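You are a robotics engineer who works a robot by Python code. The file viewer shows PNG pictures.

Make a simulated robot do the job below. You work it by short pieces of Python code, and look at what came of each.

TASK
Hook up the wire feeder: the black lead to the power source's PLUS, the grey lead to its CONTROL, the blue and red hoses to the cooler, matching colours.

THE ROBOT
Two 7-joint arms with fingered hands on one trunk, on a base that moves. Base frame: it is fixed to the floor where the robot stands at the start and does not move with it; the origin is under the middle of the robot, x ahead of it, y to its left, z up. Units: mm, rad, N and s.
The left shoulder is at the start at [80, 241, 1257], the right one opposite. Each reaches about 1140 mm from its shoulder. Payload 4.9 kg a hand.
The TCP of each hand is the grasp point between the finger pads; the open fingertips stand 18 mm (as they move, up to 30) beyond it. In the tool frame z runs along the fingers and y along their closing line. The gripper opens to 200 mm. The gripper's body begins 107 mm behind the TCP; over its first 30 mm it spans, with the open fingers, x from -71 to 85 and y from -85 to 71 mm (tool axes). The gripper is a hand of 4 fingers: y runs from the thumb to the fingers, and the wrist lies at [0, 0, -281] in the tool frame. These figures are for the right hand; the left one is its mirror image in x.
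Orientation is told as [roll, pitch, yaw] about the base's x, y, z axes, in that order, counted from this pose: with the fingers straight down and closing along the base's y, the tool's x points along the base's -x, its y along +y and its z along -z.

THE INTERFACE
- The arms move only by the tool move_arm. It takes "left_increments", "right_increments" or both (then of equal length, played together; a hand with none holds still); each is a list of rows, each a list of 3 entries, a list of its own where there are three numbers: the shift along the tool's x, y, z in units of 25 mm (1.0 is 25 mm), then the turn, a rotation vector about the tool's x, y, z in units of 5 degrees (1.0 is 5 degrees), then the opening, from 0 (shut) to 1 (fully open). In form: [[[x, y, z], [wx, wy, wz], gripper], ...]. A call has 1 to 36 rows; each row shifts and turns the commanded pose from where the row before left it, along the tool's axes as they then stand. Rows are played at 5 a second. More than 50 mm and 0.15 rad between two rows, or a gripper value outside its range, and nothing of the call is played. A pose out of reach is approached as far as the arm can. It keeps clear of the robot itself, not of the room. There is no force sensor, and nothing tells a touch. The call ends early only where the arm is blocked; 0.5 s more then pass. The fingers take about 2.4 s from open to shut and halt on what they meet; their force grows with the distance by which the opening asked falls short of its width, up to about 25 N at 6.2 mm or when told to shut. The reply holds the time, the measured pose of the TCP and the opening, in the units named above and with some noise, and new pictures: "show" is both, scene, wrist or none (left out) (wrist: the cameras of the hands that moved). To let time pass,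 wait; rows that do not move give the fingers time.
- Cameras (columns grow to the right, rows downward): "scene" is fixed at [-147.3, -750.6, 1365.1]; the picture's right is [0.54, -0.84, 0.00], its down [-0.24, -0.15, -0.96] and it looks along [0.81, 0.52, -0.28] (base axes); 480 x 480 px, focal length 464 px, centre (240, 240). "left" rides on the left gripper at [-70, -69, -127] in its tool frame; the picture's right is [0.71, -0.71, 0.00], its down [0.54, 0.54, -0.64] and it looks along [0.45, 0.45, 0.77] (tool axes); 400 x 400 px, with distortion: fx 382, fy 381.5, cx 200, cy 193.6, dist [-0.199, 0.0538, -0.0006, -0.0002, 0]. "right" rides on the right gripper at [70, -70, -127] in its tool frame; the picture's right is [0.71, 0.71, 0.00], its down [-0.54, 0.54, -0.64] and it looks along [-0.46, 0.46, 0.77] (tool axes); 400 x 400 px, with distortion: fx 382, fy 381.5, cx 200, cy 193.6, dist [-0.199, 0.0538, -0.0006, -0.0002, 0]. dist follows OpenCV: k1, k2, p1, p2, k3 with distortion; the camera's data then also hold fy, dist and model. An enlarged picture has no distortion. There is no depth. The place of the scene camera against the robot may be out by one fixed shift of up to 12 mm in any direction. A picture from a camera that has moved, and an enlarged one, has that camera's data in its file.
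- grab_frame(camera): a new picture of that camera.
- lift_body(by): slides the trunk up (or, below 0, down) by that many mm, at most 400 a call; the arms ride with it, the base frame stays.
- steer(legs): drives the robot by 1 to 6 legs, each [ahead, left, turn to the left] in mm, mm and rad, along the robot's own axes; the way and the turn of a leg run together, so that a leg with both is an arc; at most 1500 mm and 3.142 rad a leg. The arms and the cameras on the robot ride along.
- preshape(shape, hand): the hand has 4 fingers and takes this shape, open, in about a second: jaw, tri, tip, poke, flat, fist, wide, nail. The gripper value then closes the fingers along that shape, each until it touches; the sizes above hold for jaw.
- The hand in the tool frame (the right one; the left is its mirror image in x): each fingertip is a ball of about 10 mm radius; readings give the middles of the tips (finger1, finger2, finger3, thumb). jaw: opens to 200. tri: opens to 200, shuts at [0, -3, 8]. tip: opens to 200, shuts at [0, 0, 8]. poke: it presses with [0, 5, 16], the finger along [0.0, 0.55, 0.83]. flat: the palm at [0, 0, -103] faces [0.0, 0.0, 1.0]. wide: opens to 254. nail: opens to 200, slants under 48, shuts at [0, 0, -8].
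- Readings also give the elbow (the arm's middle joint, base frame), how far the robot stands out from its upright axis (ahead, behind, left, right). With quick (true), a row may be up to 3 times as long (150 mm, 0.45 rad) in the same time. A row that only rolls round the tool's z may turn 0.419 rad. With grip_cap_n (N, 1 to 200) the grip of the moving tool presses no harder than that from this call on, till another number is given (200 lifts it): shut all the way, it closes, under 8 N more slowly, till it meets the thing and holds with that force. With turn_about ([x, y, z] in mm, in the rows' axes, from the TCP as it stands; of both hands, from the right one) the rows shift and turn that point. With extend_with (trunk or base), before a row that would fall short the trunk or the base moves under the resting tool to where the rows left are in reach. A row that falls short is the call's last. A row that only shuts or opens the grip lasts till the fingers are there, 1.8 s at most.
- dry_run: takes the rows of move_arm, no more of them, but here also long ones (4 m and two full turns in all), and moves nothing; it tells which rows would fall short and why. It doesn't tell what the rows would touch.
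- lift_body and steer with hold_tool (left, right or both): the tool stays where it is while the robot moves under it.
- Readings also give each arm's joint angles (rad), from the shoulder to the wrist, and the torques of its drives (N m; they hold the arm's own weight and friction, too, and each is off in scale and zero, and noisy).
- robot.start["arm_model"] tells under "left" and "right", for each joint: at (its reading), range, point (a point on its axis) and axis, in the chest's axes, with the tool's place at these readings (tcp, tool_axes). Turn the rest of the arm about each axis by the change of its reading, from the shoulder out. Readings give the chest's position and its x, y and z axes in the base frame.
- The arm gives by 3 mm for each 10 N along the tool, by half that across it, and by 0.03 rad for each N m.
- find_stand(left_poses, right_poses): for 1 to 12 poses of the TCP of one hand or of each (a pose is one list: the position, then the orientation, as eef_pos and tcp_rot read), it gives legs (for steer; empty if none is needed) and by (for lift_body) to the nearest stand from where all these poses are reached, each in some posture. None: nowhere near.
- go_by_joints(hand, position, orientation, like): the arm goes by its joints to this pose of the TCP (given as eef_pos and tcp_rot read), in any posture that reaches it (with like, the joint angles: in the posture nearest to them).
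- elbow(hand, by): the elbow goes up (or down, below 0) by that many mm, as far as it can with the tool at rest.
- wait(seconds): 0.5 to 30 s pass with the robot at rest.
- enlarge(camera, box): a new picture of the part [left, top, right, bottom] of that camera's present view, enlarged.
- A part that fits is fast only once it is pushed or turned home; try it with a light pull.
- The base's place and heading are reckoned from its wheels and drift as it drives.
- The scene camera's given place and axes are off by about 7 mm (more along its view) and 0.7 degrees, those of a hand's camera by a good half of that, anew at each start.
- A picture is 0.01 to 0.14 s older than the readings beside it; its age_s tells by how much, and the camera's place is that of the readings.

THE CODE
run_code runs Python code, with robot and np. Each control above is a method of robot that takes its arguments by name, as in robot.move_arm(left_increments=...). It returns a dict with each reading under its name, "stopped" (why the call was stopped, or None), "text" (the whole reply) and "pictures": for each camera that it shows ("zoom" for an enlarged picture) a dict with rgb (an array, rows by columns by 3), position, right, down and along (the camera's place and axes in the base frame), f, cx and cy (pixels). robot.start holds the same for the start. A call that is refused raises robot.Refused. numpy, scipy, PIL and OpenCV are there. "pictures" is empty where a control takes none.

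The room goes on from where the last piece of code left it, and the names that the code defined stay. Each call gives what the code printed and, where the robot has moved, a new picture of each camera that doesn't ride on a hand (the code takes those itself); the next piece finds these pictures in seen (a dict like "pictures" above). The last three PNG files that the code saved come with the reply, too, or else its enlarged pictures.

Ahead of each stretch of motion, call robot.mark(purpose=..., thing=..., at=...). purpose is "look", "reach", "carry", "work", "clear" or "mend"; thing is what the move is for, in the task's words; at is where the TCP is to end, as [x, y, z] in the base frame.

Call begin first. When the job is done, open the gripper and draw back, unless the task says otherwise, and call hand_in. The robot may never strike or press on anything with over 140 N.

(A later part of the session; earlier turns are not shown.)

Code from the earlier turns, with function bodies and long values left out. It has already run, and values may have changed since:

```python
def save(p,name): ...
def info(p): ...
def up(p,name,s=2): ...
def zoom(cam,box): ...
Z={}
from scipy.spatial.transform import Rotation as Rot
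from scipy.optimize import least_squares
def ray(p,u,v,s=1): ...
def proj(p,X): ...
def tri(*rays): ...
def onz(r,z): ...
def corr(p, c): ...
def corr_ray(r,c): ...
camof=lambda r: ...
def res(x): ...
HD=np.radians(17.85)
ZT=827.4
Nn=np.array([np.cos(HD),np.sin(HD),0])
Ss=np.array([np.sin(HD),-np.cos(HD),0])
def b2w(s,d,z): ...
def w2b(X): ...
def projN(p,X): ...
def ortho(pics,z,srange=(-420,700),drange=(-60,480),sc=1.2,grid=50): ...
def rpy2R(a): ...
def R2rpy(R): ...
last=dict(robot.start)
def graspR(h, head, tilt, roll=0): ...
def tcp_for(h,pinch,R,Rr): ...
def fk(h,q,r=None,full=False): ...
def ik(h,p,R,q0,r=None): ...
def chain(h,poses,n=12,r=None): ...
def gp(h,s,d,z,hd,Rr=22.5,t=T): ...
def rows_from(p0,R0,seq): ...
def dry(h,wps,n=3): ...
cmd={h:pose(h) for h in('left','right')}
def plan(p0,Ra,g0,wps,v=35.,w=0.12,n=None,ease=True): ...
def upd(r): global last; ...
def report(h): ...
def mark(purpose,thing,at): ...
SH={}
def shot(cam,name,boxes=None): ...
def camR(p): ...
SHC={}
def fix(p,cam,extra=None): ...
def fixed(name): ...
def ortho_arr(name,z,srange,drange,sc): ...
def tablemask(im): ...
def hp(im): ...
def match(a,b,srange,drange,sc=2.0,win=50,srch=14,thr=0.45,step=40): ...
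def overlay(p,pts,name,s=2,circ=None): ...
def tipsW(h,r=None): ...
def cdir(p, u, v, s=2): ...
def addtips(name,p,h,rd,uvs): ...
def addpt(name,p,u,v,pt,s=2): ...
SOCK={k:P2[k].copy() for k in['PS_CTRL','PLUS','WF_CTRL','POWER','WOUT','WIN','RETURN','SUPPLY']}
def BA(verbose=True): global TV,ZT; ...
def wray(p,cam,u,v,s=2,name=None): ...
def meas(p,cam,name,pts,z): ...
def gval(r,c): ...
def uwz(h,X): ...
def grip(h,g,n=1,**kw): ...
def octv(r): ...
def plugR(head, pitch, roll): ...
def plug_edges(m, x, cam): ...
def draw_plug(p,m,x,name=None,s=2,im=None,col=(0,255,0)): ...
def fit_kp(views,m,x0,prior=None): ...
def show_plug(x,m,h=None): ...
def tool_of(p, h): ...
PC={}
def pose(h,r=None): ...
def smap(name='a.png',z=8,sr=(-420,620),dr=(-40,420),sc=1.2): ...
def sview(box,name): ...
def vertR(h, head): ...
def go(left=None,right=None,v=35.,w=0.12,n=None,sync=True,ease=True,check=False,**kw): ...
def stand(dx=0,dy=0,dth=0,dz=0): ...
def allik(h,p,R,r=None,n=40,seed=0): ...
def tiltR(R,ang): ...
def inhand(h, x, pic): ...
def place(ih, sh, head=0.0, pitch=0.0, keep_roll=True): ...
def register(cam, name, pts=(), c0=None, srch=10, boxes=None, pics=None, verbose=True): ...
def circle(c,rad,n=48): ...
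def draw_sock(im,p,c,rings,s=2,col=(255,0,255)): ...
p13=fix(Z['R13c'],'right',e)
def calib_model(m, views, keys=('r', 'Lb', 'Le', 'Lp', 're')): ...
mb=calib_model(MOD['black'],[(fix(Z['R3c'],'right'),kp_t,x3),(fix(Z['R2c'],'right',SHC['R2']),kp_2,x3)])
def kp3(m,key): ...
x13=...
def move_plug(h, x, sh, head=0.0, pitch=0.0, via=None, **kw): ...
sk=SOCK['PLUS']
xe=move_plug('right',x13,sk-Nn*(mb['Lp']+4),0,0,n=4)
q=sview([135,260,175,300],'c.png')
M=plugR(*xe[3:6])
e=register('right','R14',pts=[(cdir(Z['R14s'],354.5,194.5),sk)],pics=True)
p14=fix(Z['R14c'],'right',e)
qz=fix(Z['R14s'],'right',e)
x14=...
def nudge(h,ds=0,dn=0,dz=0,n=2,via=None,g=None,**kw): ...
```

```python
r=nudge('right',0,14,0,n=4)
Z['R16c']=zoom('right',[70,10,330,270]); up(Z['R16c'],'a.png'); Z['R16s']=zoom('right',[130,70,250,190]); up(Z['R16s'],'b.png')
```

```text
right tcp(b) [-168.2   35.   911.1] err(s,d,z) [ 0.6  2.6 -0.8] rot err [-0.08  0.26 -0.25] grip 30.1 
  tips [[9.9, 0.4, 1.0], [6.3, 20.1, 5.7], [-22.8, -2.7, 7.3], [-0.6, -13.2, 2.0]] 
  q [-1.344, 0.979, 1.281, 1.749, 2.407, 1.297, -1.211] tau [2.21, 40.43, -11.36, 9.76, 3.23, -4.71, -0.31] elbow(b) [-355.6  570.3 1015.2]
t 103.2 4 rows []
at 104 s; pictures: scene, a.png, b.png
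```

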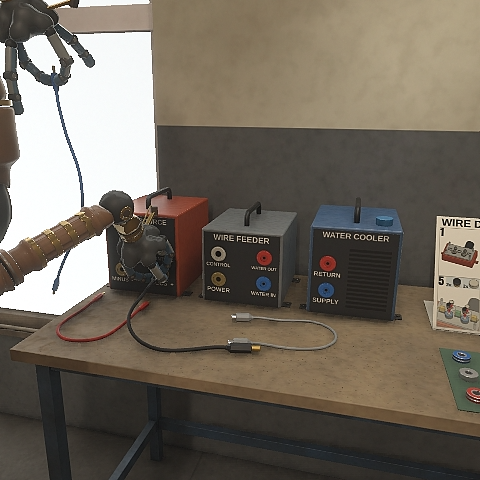

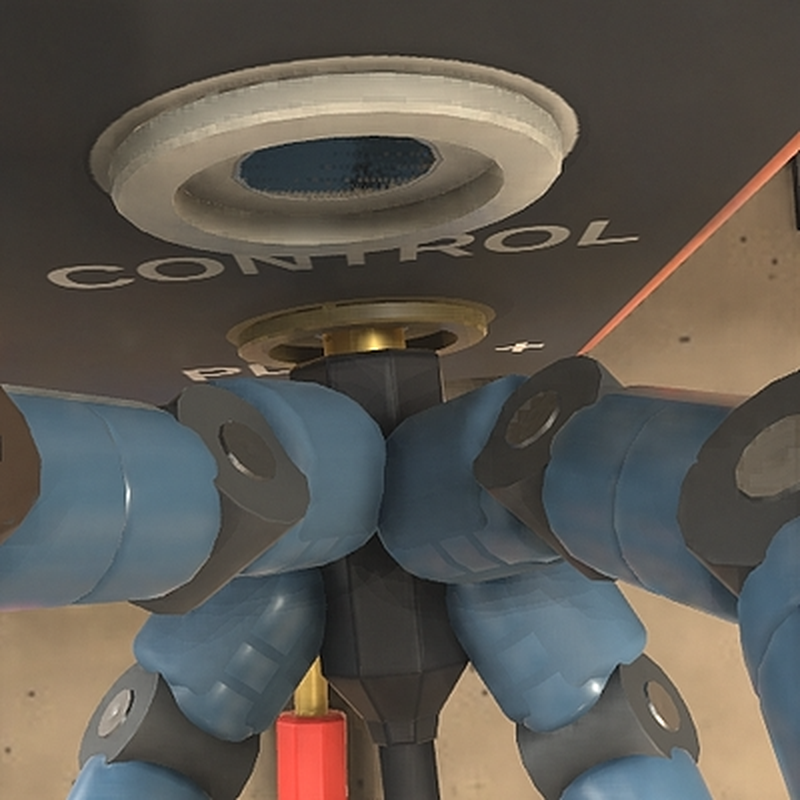

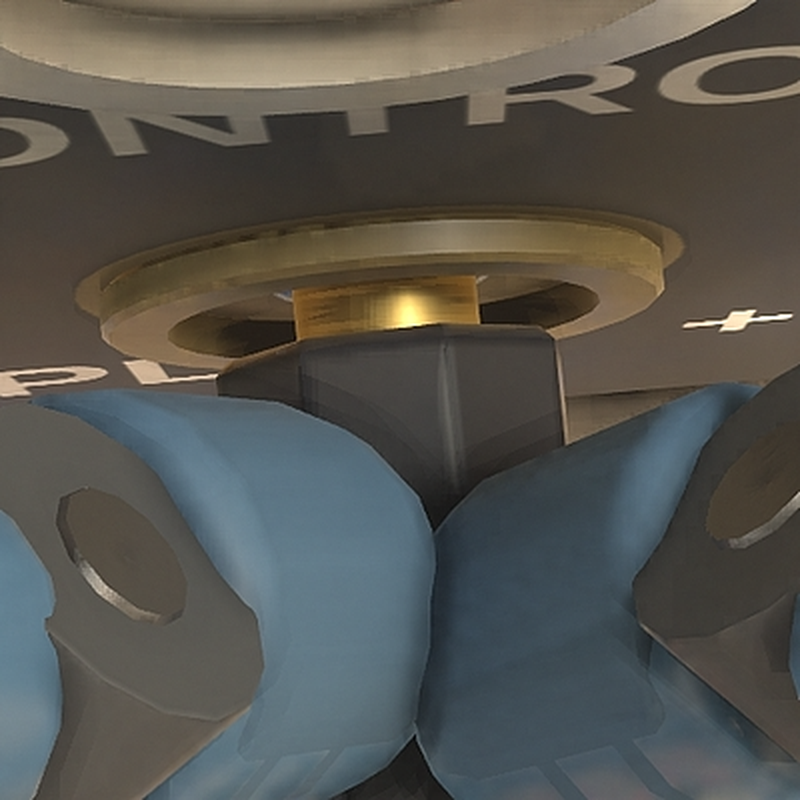

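```python
shot('right','R16')
e=register('right','R16',pts=[(cdir(Z['R16c'],338,168),SOCK['PS_CTRL'])],pics=True)
p16=fix(Z['R16c'],'right',e); qz=fix(Z['R16s'],'right',e)
q=sview([135,260,175,300],'c.png')
x16=fit_kp([(p16,dict(b7=(362,675),b0=(423,671),e7=(392,745),e0=(418,743))),(qz,dict(s6=(218,382),s1=(560,340),s7=(300,352),s0=(443,340)))],mb,np.r_[sk-Nn*5,HD,0,-0.1]); show_plug(x16,mb,'right')
draw_sock(draw_plug(qz,mb,x16),qz,sk,[(7.3,0),(15,2.5),(19.5,2.5)]).save('a.png'); draw_sock(draw_plug(p16,mb,x16),p16,SOCK['PS_CTRL'],[(9,0),(15,2.5),(19.5,2.5)]).save('b.png')
draw_plug(q,mb,x16,'c.png')
```

```text
R16 1 matches; corr [-1.3 -0.4 -1.8] [-0.07  0.05 -0.11] sd [0.31, 0.44, 0.73] rms 0.74
rms 2.05 sd [0.1 0.2 0.6] [0.2 0.9 1. ]
shoulder(b) [-169.6    5.6  897.9] tip(b) [-170.   -15.5  898.4] head/pitch/roll [ 1.3  1.5 -6.6]
  angle to tool z 53.7 tips in plug axes (nose,right,up): [array([-23.9,  10.3,  16.3]), array([-35.6,  18.9,   1.7]), array([-33.9, -18.1,   1.6]), array([-19.6,  -6.2,  18.5])]
at 109 s; pictures: a.png, b.png, c.png
```

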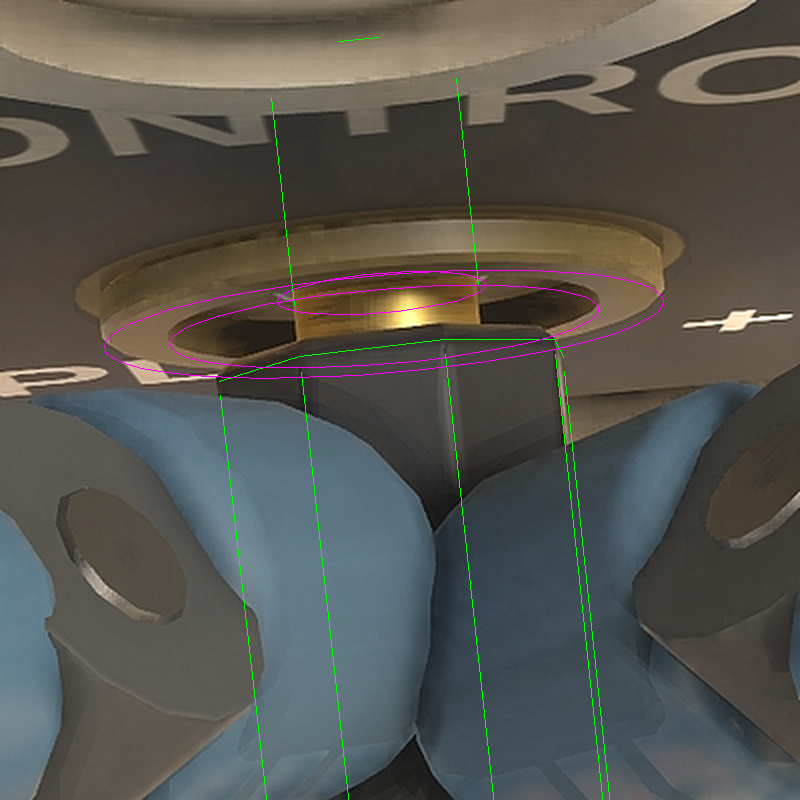

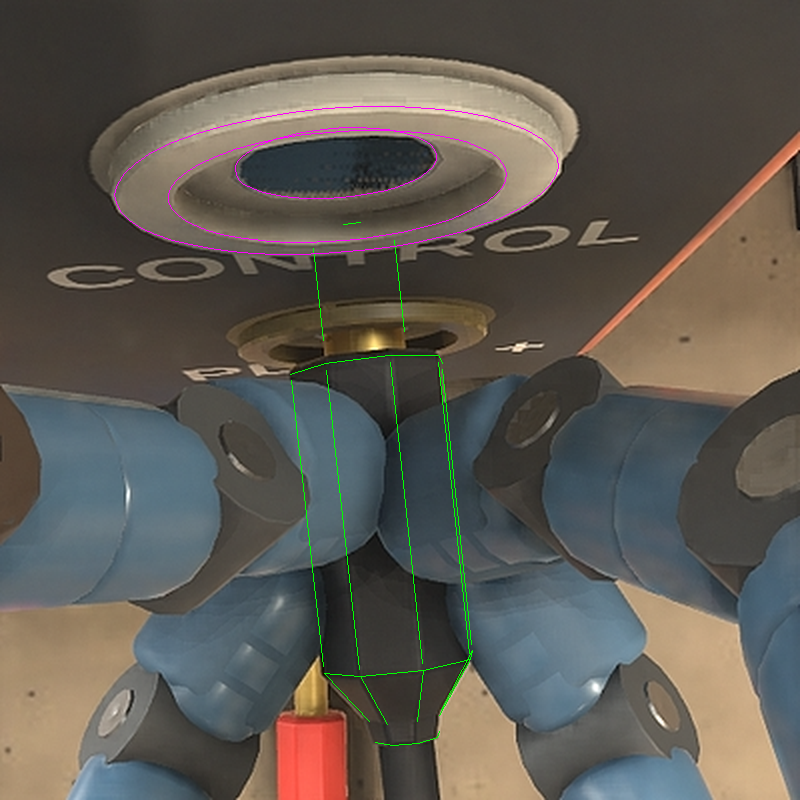

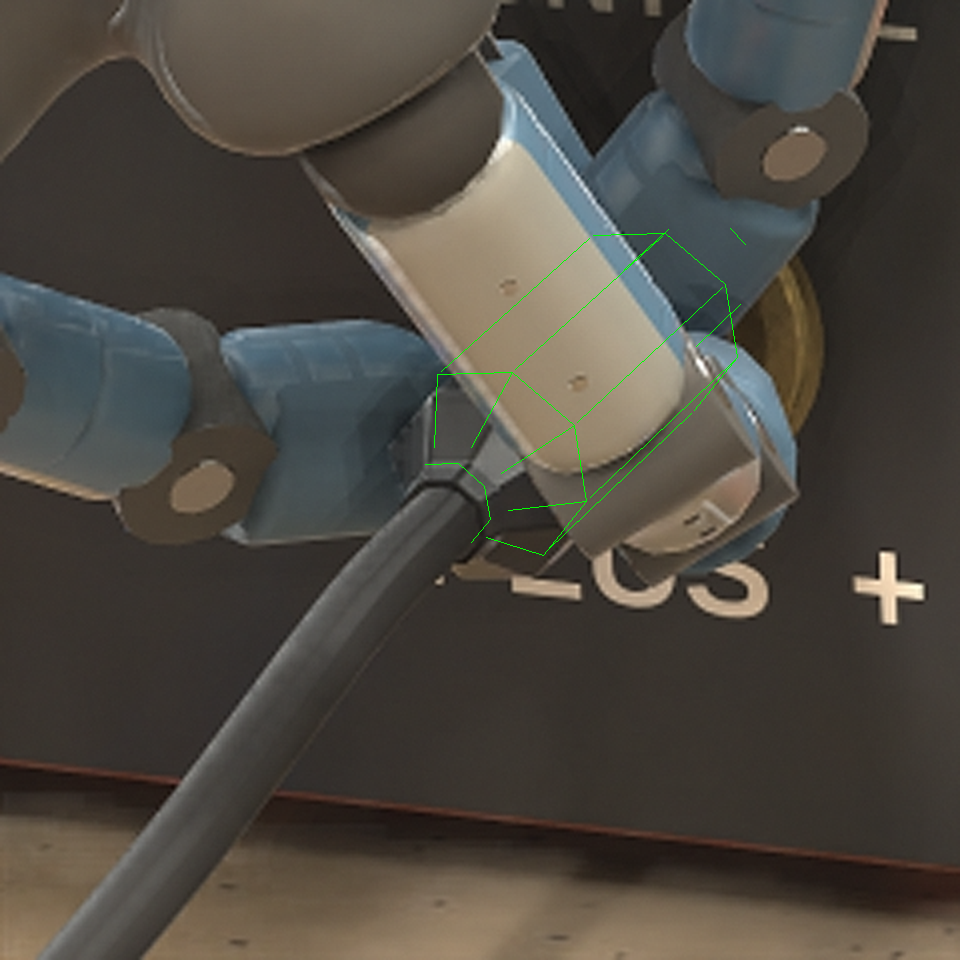

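```python
grip('right',0.04,1,grip_cap_n=200)
r=nudge('right',0,6,0,n=3)
Z['R17c']=zoom('right',[70,10,330,270]); up(Z['R17c'],'a.png'); Z['R17s']=zoom('right',[130,70,250,190]); up(Z['R17s'],'b.png')
q=sview([135,260,175,300],'c.png')
```

```text
right tcp(b) [-168.3   34.7  910.8] err(s,d,z) [ 0.5  2.3 -1.1] rot err [-0.15  0.22 -0.31] grip 29.7 
  tips [[10.1, 1.3, 0.0], [8.6, 15.9, 2.2], [-22.3, -3.9, 5.8], [0.3, -9.9, 0.5]] 
  q [-1.344, 0.979, 1.281, 1.747, 2.407, 1.295, -1.211] tau [1.73, 39.63, -11.47, 8.63, 2.84, -4.12, -0.28] elbow(b) [-353.3  571.1 1018.1]
t 111.5 None []
right tcp(b) [-169.3   29.8  912. ] err(s,d,z) [-0.5  3.4  0.1] rot err [-0.19  0.33 -0.11] grip 29.3 
  tips [[8.6, 2.7, -0.6], [8.6, 15.9, 2.2], [-16.6, -7.5, 4.4], [0.3, -9.9, 0.5]] 
  q [-1.332, 0.986, 1.274, 1.728, 2.402, 1.293, -1.208] tau [1.98, 39.77, -10.52, 8.39, 2.87, -4.03, -0.31] elbow(b) [-352.9  565.5 1021.2]
t 112.6 3 rows []
at 114 s; pictures: scene, a.png, b.png, c.png
```

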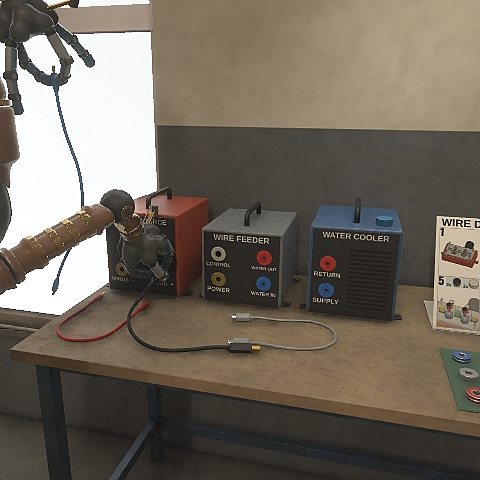

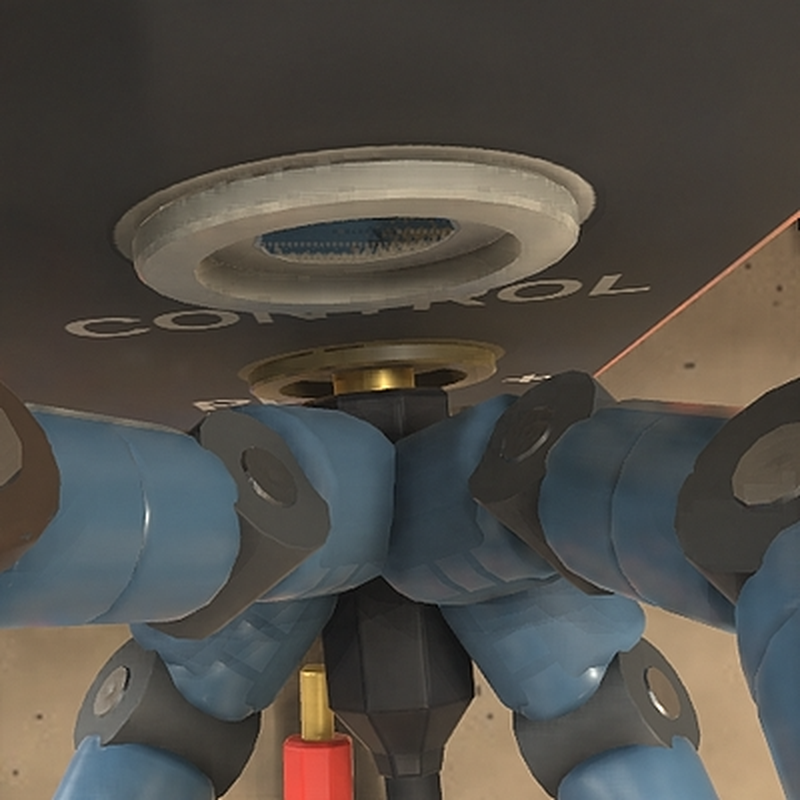

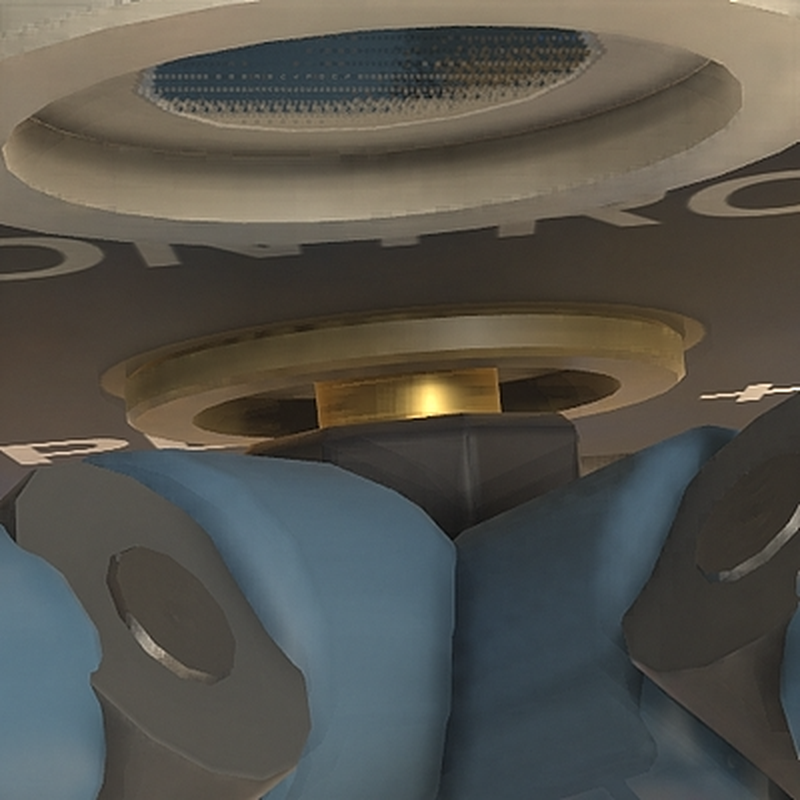

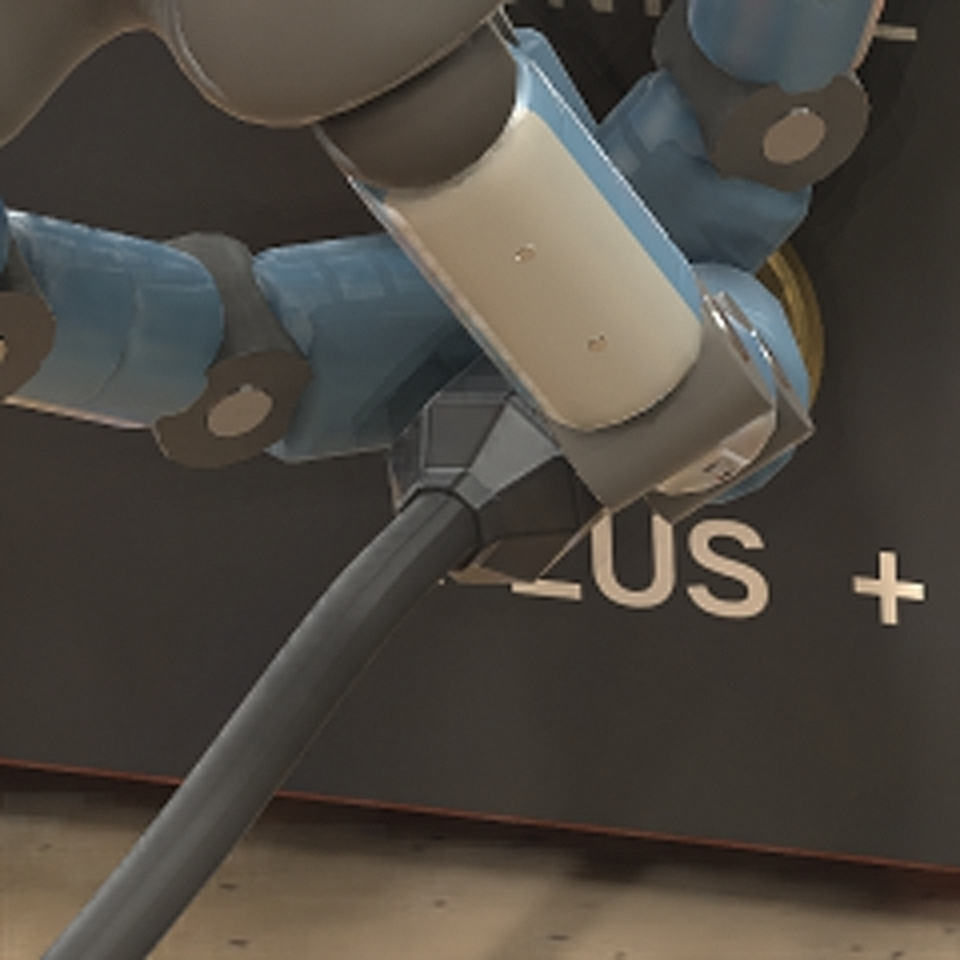

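```python
def ring(h,X,head=0.,tilt=70.,roll=0.):
    R=graspR(h,HD+np.radians(head),np.radians(tilt),np.radians(roll)); return np.array(X)-R[:,2]*8,R
p,R=pose('right')
a=ring('right',sk-Nn*40+[0,0,9],0,48); b=ring('right',sk-Nn*44.5+[0,0,-0.5],0,66)
chain('right',[('a',*a),('b',*b)])
go(right=[(*a,0.27),(*b,0.27)],n=8,check=True)
```

```text
a [-1.42  0.86  1.33  1.86  2.66  1.21 -1.32] err 0.0 0.0 elbow [-343.5  609.8  972.2]
b [-1.03  0.24  0.52  1.91  2.81  0.97 -0.62] err 12.3 13.2 elbow [-128.8  679.9  832.3]
8 rows
every row is in reach
right fingertips at the last pose, as now bent (base frame): [[761.0, 96.0, 901.0], [764.0, 86.0, 891.0], [754.0, 119.0, 890.0], [759.0, 110.0, 904.0]]
at 116 s; pictures: scene
```

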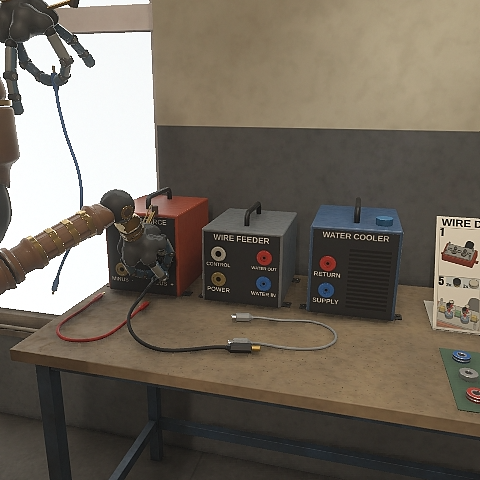

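```python
def ik_el(h,p,R,q0,elz,r=None):
    def f(q):
        pp,RR,pts=fk(h,q,r,True); return np.r_[(pp-p),300*Rot.from_matrix(RR@R.T).as_rotvec(),0.5*(pts[3][2]-elz)]
    s=least_squares(f,q0); return s.x,np.linalg.norm(s.fun),w2b(fk(h,s.x,r,True)[2][3])
q0=np.array(last['right_joint angles'])
for th in(58,66,74):
    for yw in(0,-10,-20):
        b=ring('right',sk-Nn*44.5,yw,th); out=[]
        for ez in(950,1020,1090):
            q,e,el=ik_el('right',*b,q0,ez); out.append(f"q1 {q[0]:.2f} q5 {q[4]:.2f} q6 {q[5]:.2f} el {el[0]:.0f},{el[1]:.0f},{el[2]:.0f}")
        print(th,yw,' | '.join(out))
```

```text
58 0 q1 -1.54 q5 2.83 q6 1.00 el -345,652,950 | q1 -1.54 q5 2.83 q6 0.93 el -397,635,1020 | q1 -1.51 q5 2.86 q6 0.87 el -426,613,1090
58 -10 q1 -1.58 q5 2.58 q6 0.90 el -351,664,950 | q1 -1.59 q5 2.60 q6 0.78 el -405,652,1020 | q1 -1.57 q5 2.67 q6 0.68 el -436,633,1090
58 -20 q1 -1.58 q5 2.29 q6 0.87 el -352,665,950 | q1 -1.61 q5 2.28 q6 0.69 el -408,659,1020 | q1 -1.60 q5 2.33 q6 0.53 el -440,643,1090
66 0 q1 -1.62 q5 3.00 q6 0.83 el -355,674,950 | q1 -1.59 q5 3.07 q6 0.81 el -404,650,1020 | q1 -1.54 q5 3.14 q6 0.80 el -431,622,1090
66 -10 q1 -1.66 q5 2.69 q6 0.69 el -361,688,950 | q1 -1.64 q5 2.82 q6 0.60 el -412,670,1020 | q1 -1.60 q5 3.00 q6 0.55 el -441,644,1090
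66 -20 q1 -1.67 q5 2.28 q6 0.64 el -362,690,950 | q1 -1.66 q5 2.37 q6 0.47 el -415,677,1020 | q1 -1.63 q5 2.61 q6 0.34 el -445,656,1090
74 0 q1 -1.66 q5 3.25 q6 0.68 el -361,689,950 | q1 -1.61 q5 3.37 q6 0.72 el -408,659,1020 | q1 -1.54 q5 3.45 q6 0.78 el -431,623,1090
74 -10 q1 -1.71 q5 2.89 q6 0.48 el -366,704,950 | q1 -1.67 q5 3.19 q6 0.46 el -416,680,1020 | q1 -1.60 q5 3.45 q6 0.50 el -442,648,1090
74 -20 q1 -1.72 q5 2.26 q6 0.41 el -367,707,950 | q1 -1.69 q5 2.61 q6 0.25 el -418,688,1020 | q1 -1.63 q5 3.36 q6 0.21 el -447,660,1090
at 116 s; pictures: none, as the robot has not moved
```

```python
print(meas(zoom('scene',[215,325,275,385]),'scene',None,{},ZT))
ortho([fix(zoom('scene',[205,310,285,390]),'scene')],ZT+11.5,(60,300),(150,320),4,10).save('a.png')
poses=[('black2 hover',gp('right',170,240,930,-70,19,np.radians(48))),('black2',gp('right',175,235,832,-70,19,np.radians(48))),('POWER',gp('right',0,45,900,0,11,np.radians(37))),('ringPOWER',ring('right',SOCK['POWER']-Nn*44,0,72)),('ringPLUS',ring('right',SOCK['PLUS']-Nn*44,0,72))]
for nm,a in poses:
    out=[]
    for ez in(880,950,1020):
        q,e,el=ik_el('right',*a,np.array([-0.9,0.7,0.8,1.8,0.0,-1.2,2.0]),ez); out.append(f"{np.array2string(q,precision=2)} e{e:.0f} el {el[0]:.0f},{el[1]:.0f},{el[2]:.0f}")
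    print(nm); print('   '+'\n   '.join(out))
```

```text
{}
black2 hover
   [-1.    0.51  0.93  2.08 -1.02 -1.6   2.81] e0 el -179,593,880
   [-1.22  0.79  1.31  2.08 -1.17 -1.3   2.66] e0 el -284,568,950
   [-1.27  1.    1.49  2.08 -1.26 -1.08  2.57] e0 el -339,547,1020
black2
   [-1.25  0.54  1.32  1.97 -1.03 -1.33  2.89] e0 el -222,626,880
   [-1.31  0.81  1.56  1.97 -1.15 -1.07  2.74] e0 el -303,589,950
   [-1.29  1.02  1.71  1.97 -1.22 -0.86  2.64] e0 el -345,554,1020
POWER
   [-0.23  0.51  0.01  1.79  0.06 -1.66  2.29] e5 el -31,545,890
   [-0.92  0.76  1.01  1.78 -0.36 -1.58  1.78] e0 el -212,514,950
   [-1.05  0.98  1.31  1.78 -0.54 -1.47  1.55] e0 el -280,493,1020
ringPOWER
   [-1.35  0.56  1.52  1.94  0.26 -0.94  1.52] e0 el -237,642,880
   [-1.33  0.82  1.71  1.94  0.27 -1.02  1.18] e0 el -308,594,950
   [-1.27  1.03  1.84  1.94  0.25 -1.07  0.93] e0 el -342,550,1020
ringPLUS
   [-1.66  0.55  1.47  1.91 -0.11 -0.73  1.88] e0 el -277,706,880
   [-1.65  0.82  1.68  1.91  0.04 -0.72  1.45] e0 el -360,686,950
   [-1.61  1.03  1.82  1.91  0.15 -0.74  1.1 ] e0 el -407,657,1020
at 118 s; pictures: a.png
```

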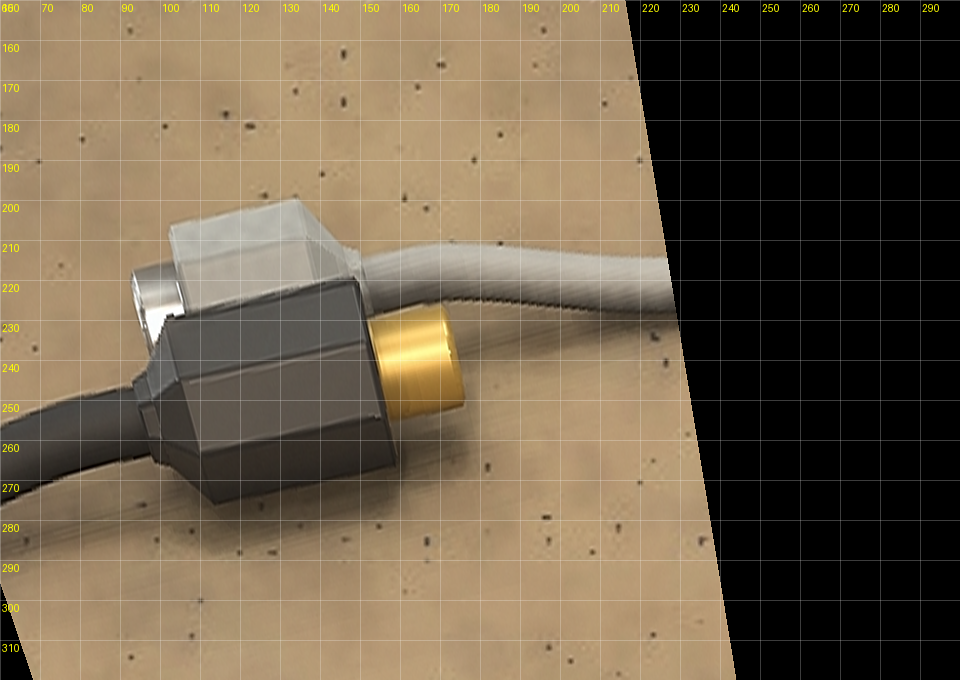

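```python
ret=ring('right',b2w(-130,120,990),-10,45)
qa,e,el=ik_el('right',*ret,np.array(last['right_joint angles']),1030); print(np.array2string(qa,precision=2),e,el)
HB2=-79
hov=gp('right',55,262,ZT+85,HB2,19,np.radians(48))
for ez in(1020,1060):
    qb,e,el=ik_el('right',*hov,np.array([-1.27,1.0,1.49,2.08,-1.26,-1.08,2.57]),ez); print(np.array2string(qb,precision=2),e,el)
for t in np.linspace(0,1,11):
    p,R,pts=fk('right',qa+(qb-qa)*t,None,True); print(round(t,1),w2b(p),'z dir',np.array([R[:,2]@Ss,-R[:,2]@Nn,R[2,2]]).round(2).tolist(),'elbow',w2b(pts[3]))
```

```text
[-1.51  1.02  1.35  2.11  2.39  1.34 -1.32] 4.278456308436269e-13 [-398.   622.7 1030. ]
[-1.5   1.01  1.53  2.02 -1.56 -1.16  3.02] 5.558031753734026e-13 [-390.2  620.8 1020. ]
[-1.5   1.12  1.6   2.02 -1.63 -1.05  3.03] 4.1198293841259727e-13 [-411.2  612.8 1060. ]
0.0 [-131.   125.6  995.7] z dir [0.12, -0.7, -0.71] elbow [-398.   622.7 1030. ]
0.1 [ -13.   159.4 1009.4] z dir [0.53, -0.56, -0.63] elbow [-399.4  621.6 1033. ]
0.2 [  69.7  197.3 1066.8] z dir [0.82, -0.42, -0.4] elbow [-400.8  620.5 1035.9]
0.3 [ 105.2  213.6 1145.7] z dir [0.93, -0.35, -0.09] elbow [-402.1  619.4 1038.9]
0.4 [  97.7  195.8 1213.8] z dir [0.9, -0.41, 0.18] elbow [-403.5  618.4 1041.9]
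0.5 [  64.   149.9 1241.4] z dir [0.77, -0.56, 0.31] elbow [-404.8  617.4 1044.9]
0.6 [  26.7   97.9 1214.2] z dir [0.63, -0.74, 0.24] elbow [-406.1  616.4 1047.9]
0.7 [   5.2   68.7 1139.3] z dir [0.54, -0.84, 0.0] elbow [-407.4  615.5 1050.9]
0.8 [   8.5   84.9 1043.2] z dir [0.55, -0.78, -0.31] elbow [-408.7  614.6 1053.9]
0.9 [ 32.3 153.2 961.4] z dir [0.63, -0.53, -0.57] elbow [-410.   613.7 1057. ]
1.0 [ 61.6 260.7 924.9] z dir [0.73, -0.14, -0.67] elbow [-411.2  612.8 1060. ]
at 118 s; pictures: none, as the robot has not moved
```

```python
p,R=pose('right'); HB2=-78.5
hov=gp('right',78,257.5,ZT+70,HB2,19,np.radians(48))
wp=[(p+[0,0,26]-Nn*24,R,0.25),(*ring('right',b2w(-120,120,975),-22,42),0.25),(*hov,0.25)]
go(right=wp,v=30,check=True)
mark('clear','black lead plug',wp[1][0])
r=go(right=wp[:1],n=3,ease=False)
q=sview([125,245,185,305],'b.png')
mark('reach','second plug of the black lead',hov[0])
r=go(right=wp[1:],v=30)
e=register('right','R18'); ortho(fixed('R18'),ZT+11.5,(20,220),(170,320),5,10).save('a.png')
q=sview([125,245,185,305],'b.png')
up(robot.grab_frame(camera='right')['pictures']['right'],'c.png')
```

```text
15 rows
every row is in reach
right fingertips at the last pose, as now bent (base frame): [[637.0, -208.0, 910.0], [627.0, -210.0, 900.0], [657.0, -193.0, 899.0], [651.0, -204.0, 912.0]]
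right tcp(b) [-169.1   47.6  935.8] err(s,d,z) [ 0.2 -6.2 -2.2] rot err [ 0.23 -0.44  0.03] grip 49.9 
  tips [[35.0, 0.1, 7.3], [0.1, 34.7, 7.9], [-34.9, -0.6, 8.1], [-0.2, -35.0, 8.2]] 
  q [-1.367, 0.991, 1.265, 1.812, 2.395, 1.342, -1.23] tau [0.79, 36.98, -9.9, 10.95, 1.05, -1.74, -0.31] elbow(b) [-361.5  578.  1023.9]
t 121.4 3 rows []
right tcp(b) [ 88.9 259.7 909.4] err(s,d,z) [ 4.2  3.6 -0.5] rot err [0.18 0.18 0.25] grip 49.9 
  tips [[35.0, 0.1, 7.3], [0.1, 34.7, 7.9], [-34.9, -0.6, 8.1], [-0.2, -35.0, 8.2]] 
  q [-1.471, 0.88, 1.473, 2.04, 1.7, 1.246, -0.159] tau [0.75, 28.32, -9.25, 12.05, -0.74, -2.0, -0.33] elbow(b) [-352.1  621.8  977.9]
t 124.8 14 rows []
R18 152 matches; corr [-0.9  0.5 -0.2] [ 0.04 -0.03 -0.03] sd [0.34, 0.37, 0.15] rms 0.26
at 125 s; pictures: scene, a.png, b.png, c.png
```

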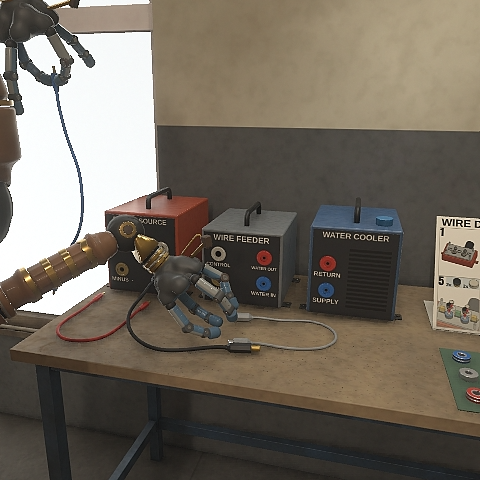

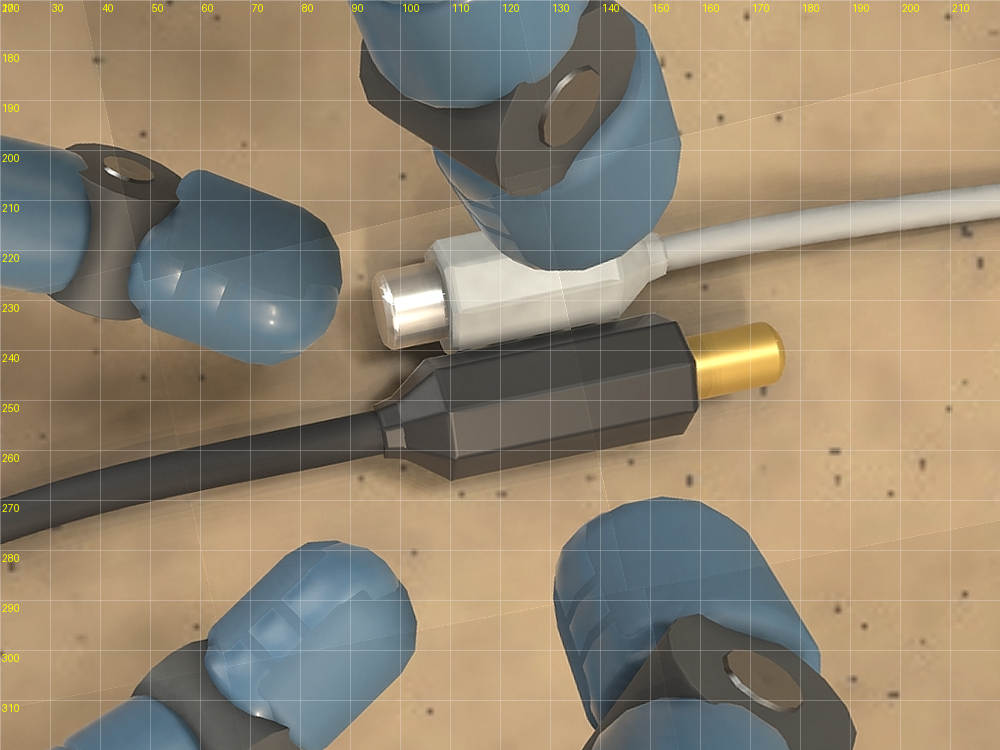

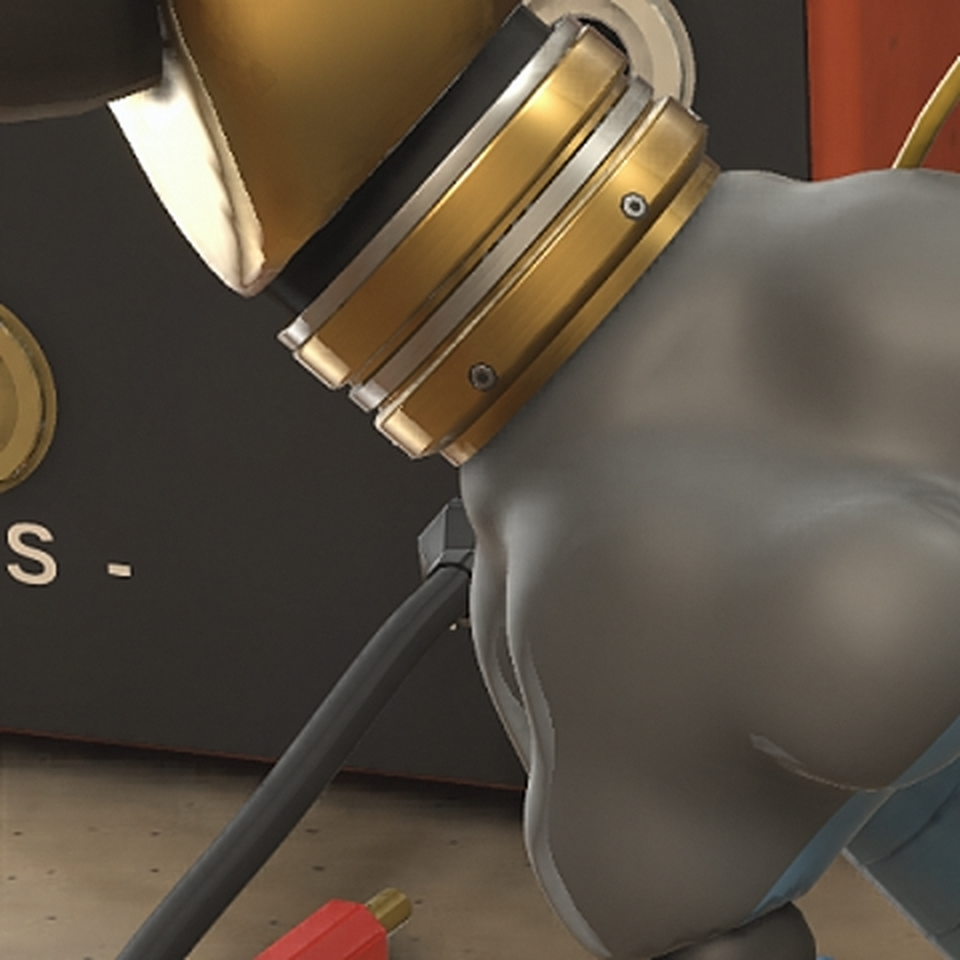

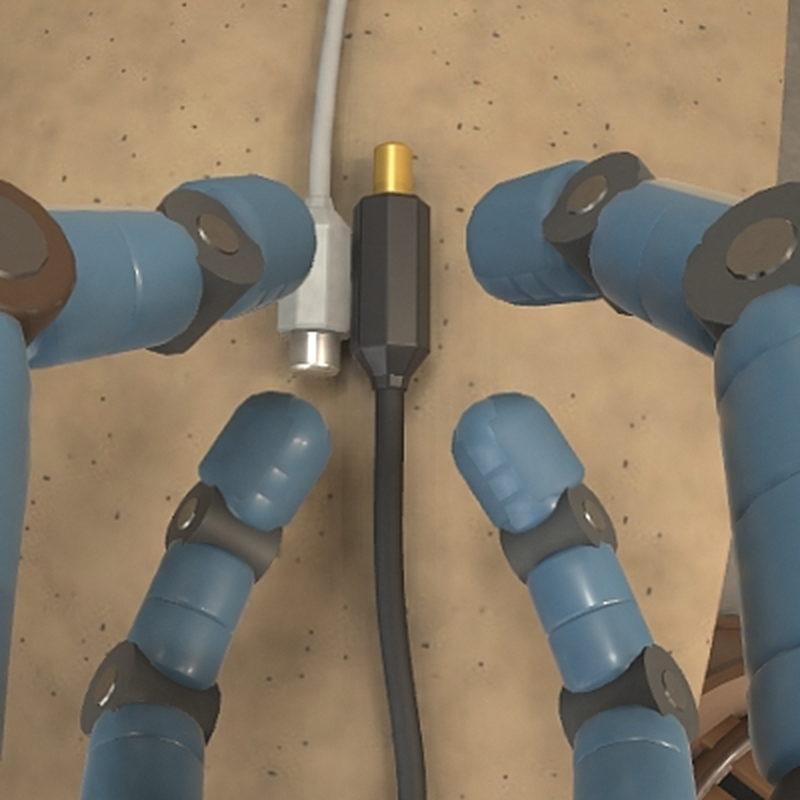

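```python
HB2=-78.2; fw=np.array([np.cos(HD+np.radians(HB2)),np.sin(HD+np.radians(HB2)),0])
pin=b2w(112.7,253.4,ZT+11.6); Rg=graspR('right',HD+np.radians(HB2),np.radians(48))
T_=lambda X: (tcp_for('right',X,Rg,19.5),Rg,0.21)
mark('reach','second plug of the black lead',T_(pin)[0])
r=go(right=[T_(pin-fw*36+[0,0,25]),T_(pin-fw*33+[0,0,3])],n=7,grip_cap_n=6)
print([w2b(t)-[0,0,ZT] for t in tipsW('right')])
e=register('right','R19'); ortho(fixed('R19'),ZT+11.5,(20,220),(170,320),5,10).save('a.png')
```

```text
right tcp(b) [ 82.7 256.  856. ] err(s,d,z) [-4.7 -2.7  1.1] rot err [-0.34 -0.07 -0.06] grip 41.2 
  tips [[30.8, 0.6, 8.1], [-0.8, 29.6, 8.6], [-30.7, 0.4, 7.8], [0.7, -31.4, 7.2]] 
  q [-1.513, 0.815, 1.539, 1.972, 1.73, 1.215, -0.051] tau [1.62, 26.69, -8.72, 13.08, -0.88, -1.92, -0.32] elbow(b) [-339.6  640.4  951.3]
t 126.6 7 rows []
[array([106.3, 274.2,  46.3]), array([ 78.3, 278.1,  14. ]), array([ 68.9, 237.4,  14.1]), array([ 97.5, 231.1,  47.9])]
R19 62 matches; corr [ 0.4  0.3 -0.6] [-0.01 -0.07 -0.03] sd [0.32, 0.33, 0.15] rms 0.16
at 127 s; pictures: scene, a.png
```

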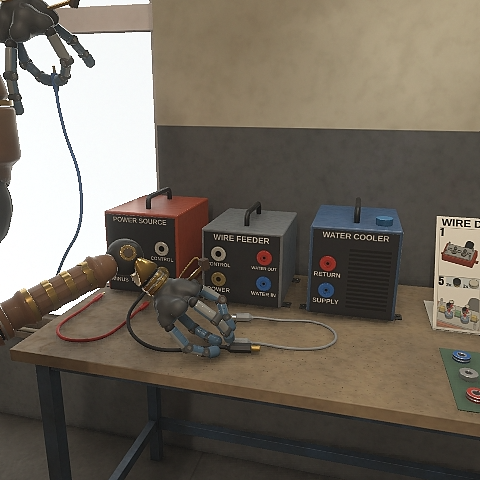

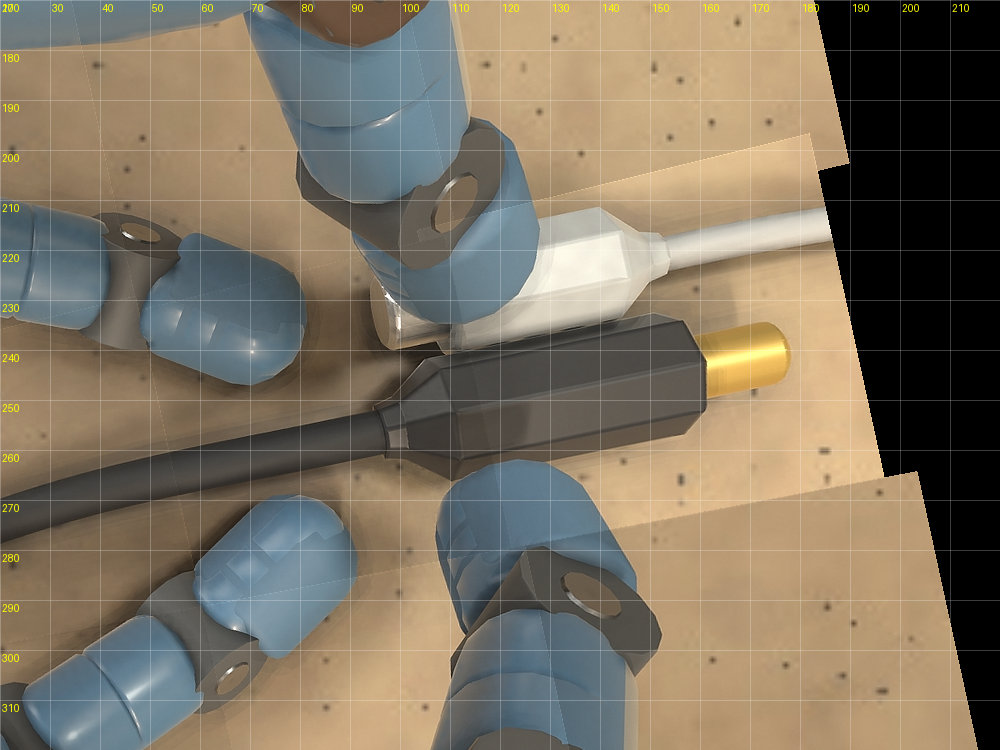

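```python
def regpose(h,name):
    p=SH[name]['pics'][0]; M=camR(p); e=SHC[name]
    PC[(h,last['time_s'],'avg')]=tool_of(corr(p,np.r_[M@e[:3],M@e[3:]]),h); return PC[(h,last['time_s'],'avg')]
print(w2b(regpose('right','R19')[0]))
r=go(right=[T_(pin-fw*18+[0,0,1.5]),T_(pin)],n=6)
e=register('right','R20'); regpose('right','R20'); print([w2b(t)-[0,0,ZT] for t in tipsW('right')])
ortho(fixed('R20'),ZT+11.5,(20,220),(170,320),5,10).save('a.png')
```

```text
[ 83.1 255.7 856.3]
right tcp(b) [121.1 253.7 851.5] err(s,d,z) [ 1.5  1.8 -0.4] rot err [ 0.36 -0.   -0.05] grip 42.3 
  tips [[30.8, 0.6, 8.1], [-0.8, 29.6, 8.6], [-30.7, 0.4, 7.8], [0.7, -31.4, 7.2]] 
  q [-1.436, 0.812, 1.543, 1.972, 1.791, 1.185, -0.117] tau [1.35, 25.88, -8.59, 12.68, -1.01, -1.93, -0.22] elbow(b) [-329.5  623.   946.5]
t 128.4 6 rows []
R20 48 matches; corr [-1.5  0.2 -0.9] [ 0.06 -0.06 -0.05] sd [0.36, 0.36, 0.18] rms 0.3
[array([145.8, 271.3,  41.3]), array([117.5, 275.2,   9.3]), array([108. , 234.5,   9.6]), array([137. , 228.3,  43. ])]
at 128 s; pictures: scene, a.png
```

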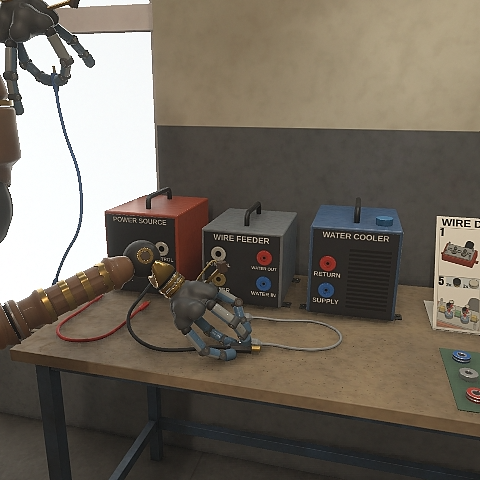

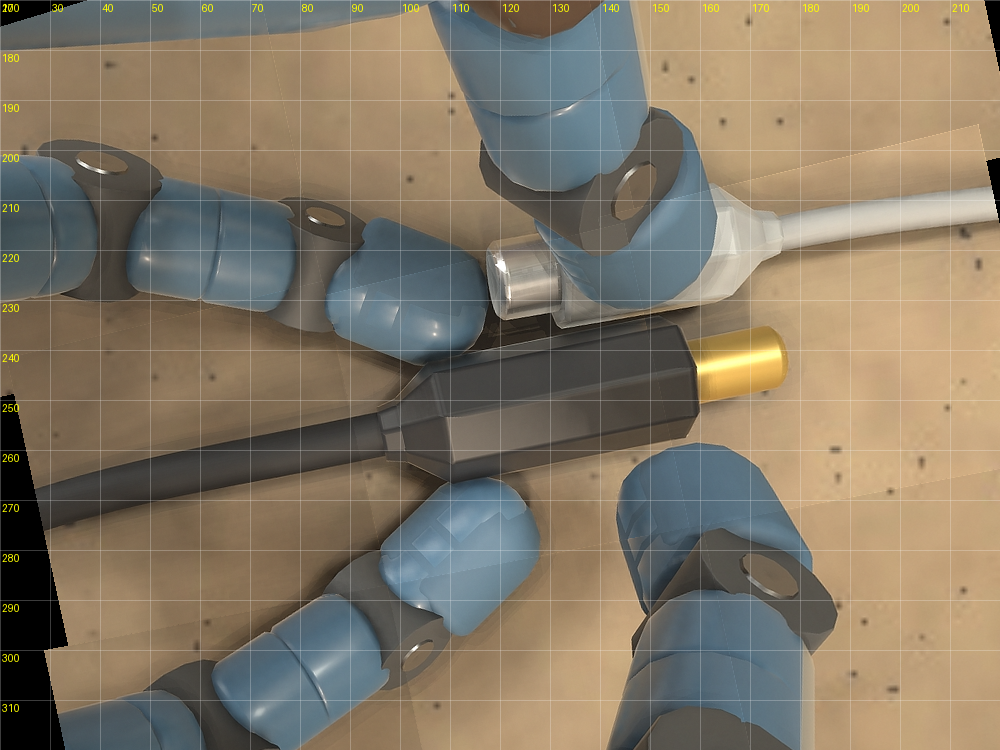

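```python
p,R=cmd['right']
r=go(right=[(p+fw*3+[0,0,-0.5],R,None)],n=1,sync=False)
grip('right',0.04,1,grip_cap_n=6)
print([uwz('right',t) for t in tipsW('right')])
Z['R21c']=zoom('right',[70,50,330,310]); up(Z['R21c'],'a.png')
```

```text
right tcp(b) [122.7 252.1 852.1] err(s,d,z) [0.1 0.8 0.7] rot err [ 0.36  0.09 -0.07] grip 41.6 
  tips [[30.8, 0.6, 8.1], [-0.1, 30.2, 8.2], [-30.2, 0.1, 8.2], [0.7, -31.4, 7.2]] 
  q [-1.429, 0.812, 1.541, 1.97, 1.792, 1.182, -0.12] tau [1.26, 26.42, -7.91, 12.8, -0.73, -1.83, -0.33] elbow(b) [-324.   618.9  949.9]
t 129.0 1 rows []
right tcp(b) [123.1 252.  851.6] err(s,d,z) [0.5 0.7 0.2] rot err [ 0.33 -0.01 -0.11] grip 29.0 
  tips [[16.0, -0.5, 4.0], [3.8, 21.6, 5.8], [-26.6, -2.7, 7.0], [0.2, -17.0, 5.0]] 
  q [-1.431, 0.81, 1.543, 1.969, 1.792, 1.182, -0.12] tau [1.39, 26.2, -8.67, 13.5, -1.17, -2.1, -0.29] elbow(b) [-325.   620.6  951.2]
t 134.2 None []
[array([11.9, 10.8,  3.4]), array([-12.3,  17.8,   5.1]), array([-16.6, -20.9,   6.4]), array([ 12.5, -12. ,   4.4])]
at 134 s; pictures: scene, a.png
```

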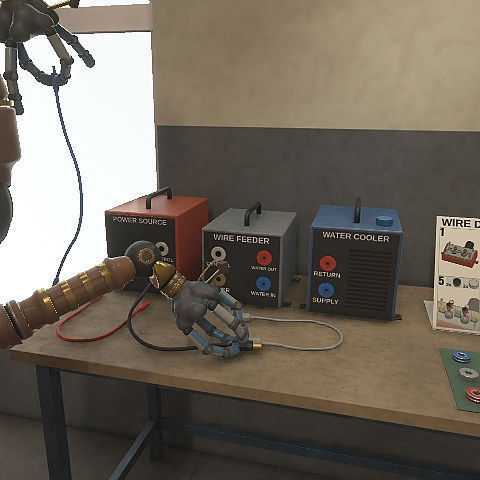

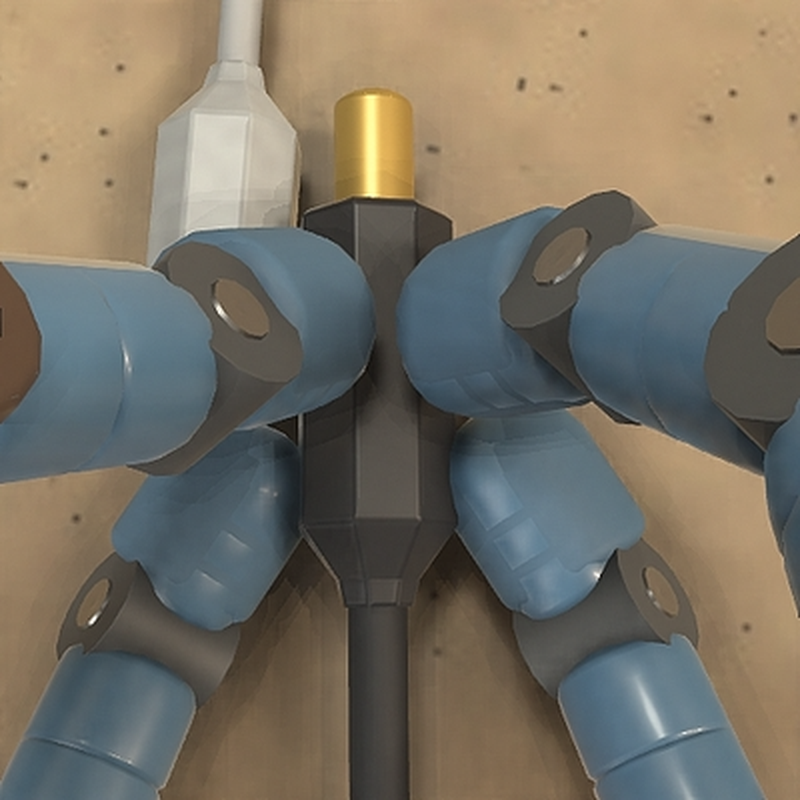

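```python
sk=SOCK['POWER']; sp=w2b(sk)
p,R=pose('right')
wp=[(p+[0,0,40]-fw*4,R,None),(*gp('right',75,195,ZT+95,-42,13,np.radians(43)),None),(*gp('right',sp[0],sp[1]+88,sp[2]+4,0,12,np.radians(39)),None)]
go(right=wp,v=24,check=True)
mark('carry','black lead plug to POWER',wp[-1][0])
r=go(right=wp,v=24,w=0.1,grip_cap_n=10)
e=register('right','R22'); regpose('right','R22')
Z['R22c']=zoom('right',[70,10,330,270]); up(Z['R22c'],'a.png'); Z['R22s']=zoom('right',[130,0,250,120]); up(Z['R22s'],'b.png'); q=sview([190,265,240,315],'c.png')
```

```text
16 rows
every row is in reach
right fingertips at the last pose, as now bent (base frame): [[790.0, -78.0, 917.0], [775.0, -90.0, 900.0], [761.0, -53.0, 897.0], [784.0, -56.0, 916.0]]
right tcp(b) [ -0.3  84.2 912. ] err(s,d,z) [-0.6  0.8 -1.3] rot err [-0.04  0.06 -0.39] grip 27.6 
  tips [[13.0, 0.0, 3.1], [3.4, 19.4, 5.7], [-25.6, -3.7, 7.4], [-0.8, -14.9, 3.5]] 
  q [-1.122, 0.843, 1.276, 1.957, 2.716, 1.557, -1.534] tau [1.18, 33.31, -8.84, 12.64, 1.8, -1.79, -0.3] elbow(b) [-271.6  531.5  966.6]
t 140.7 18 rows []
R22 53 matches; corr [-1.8 -1.3  0.1] [ 0.01 -0.06 -0.14] sd [0.45, 0.43, 0.14] rms 0.33
at 141 s; pictures: scene, a.png, b.png, c.png
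```

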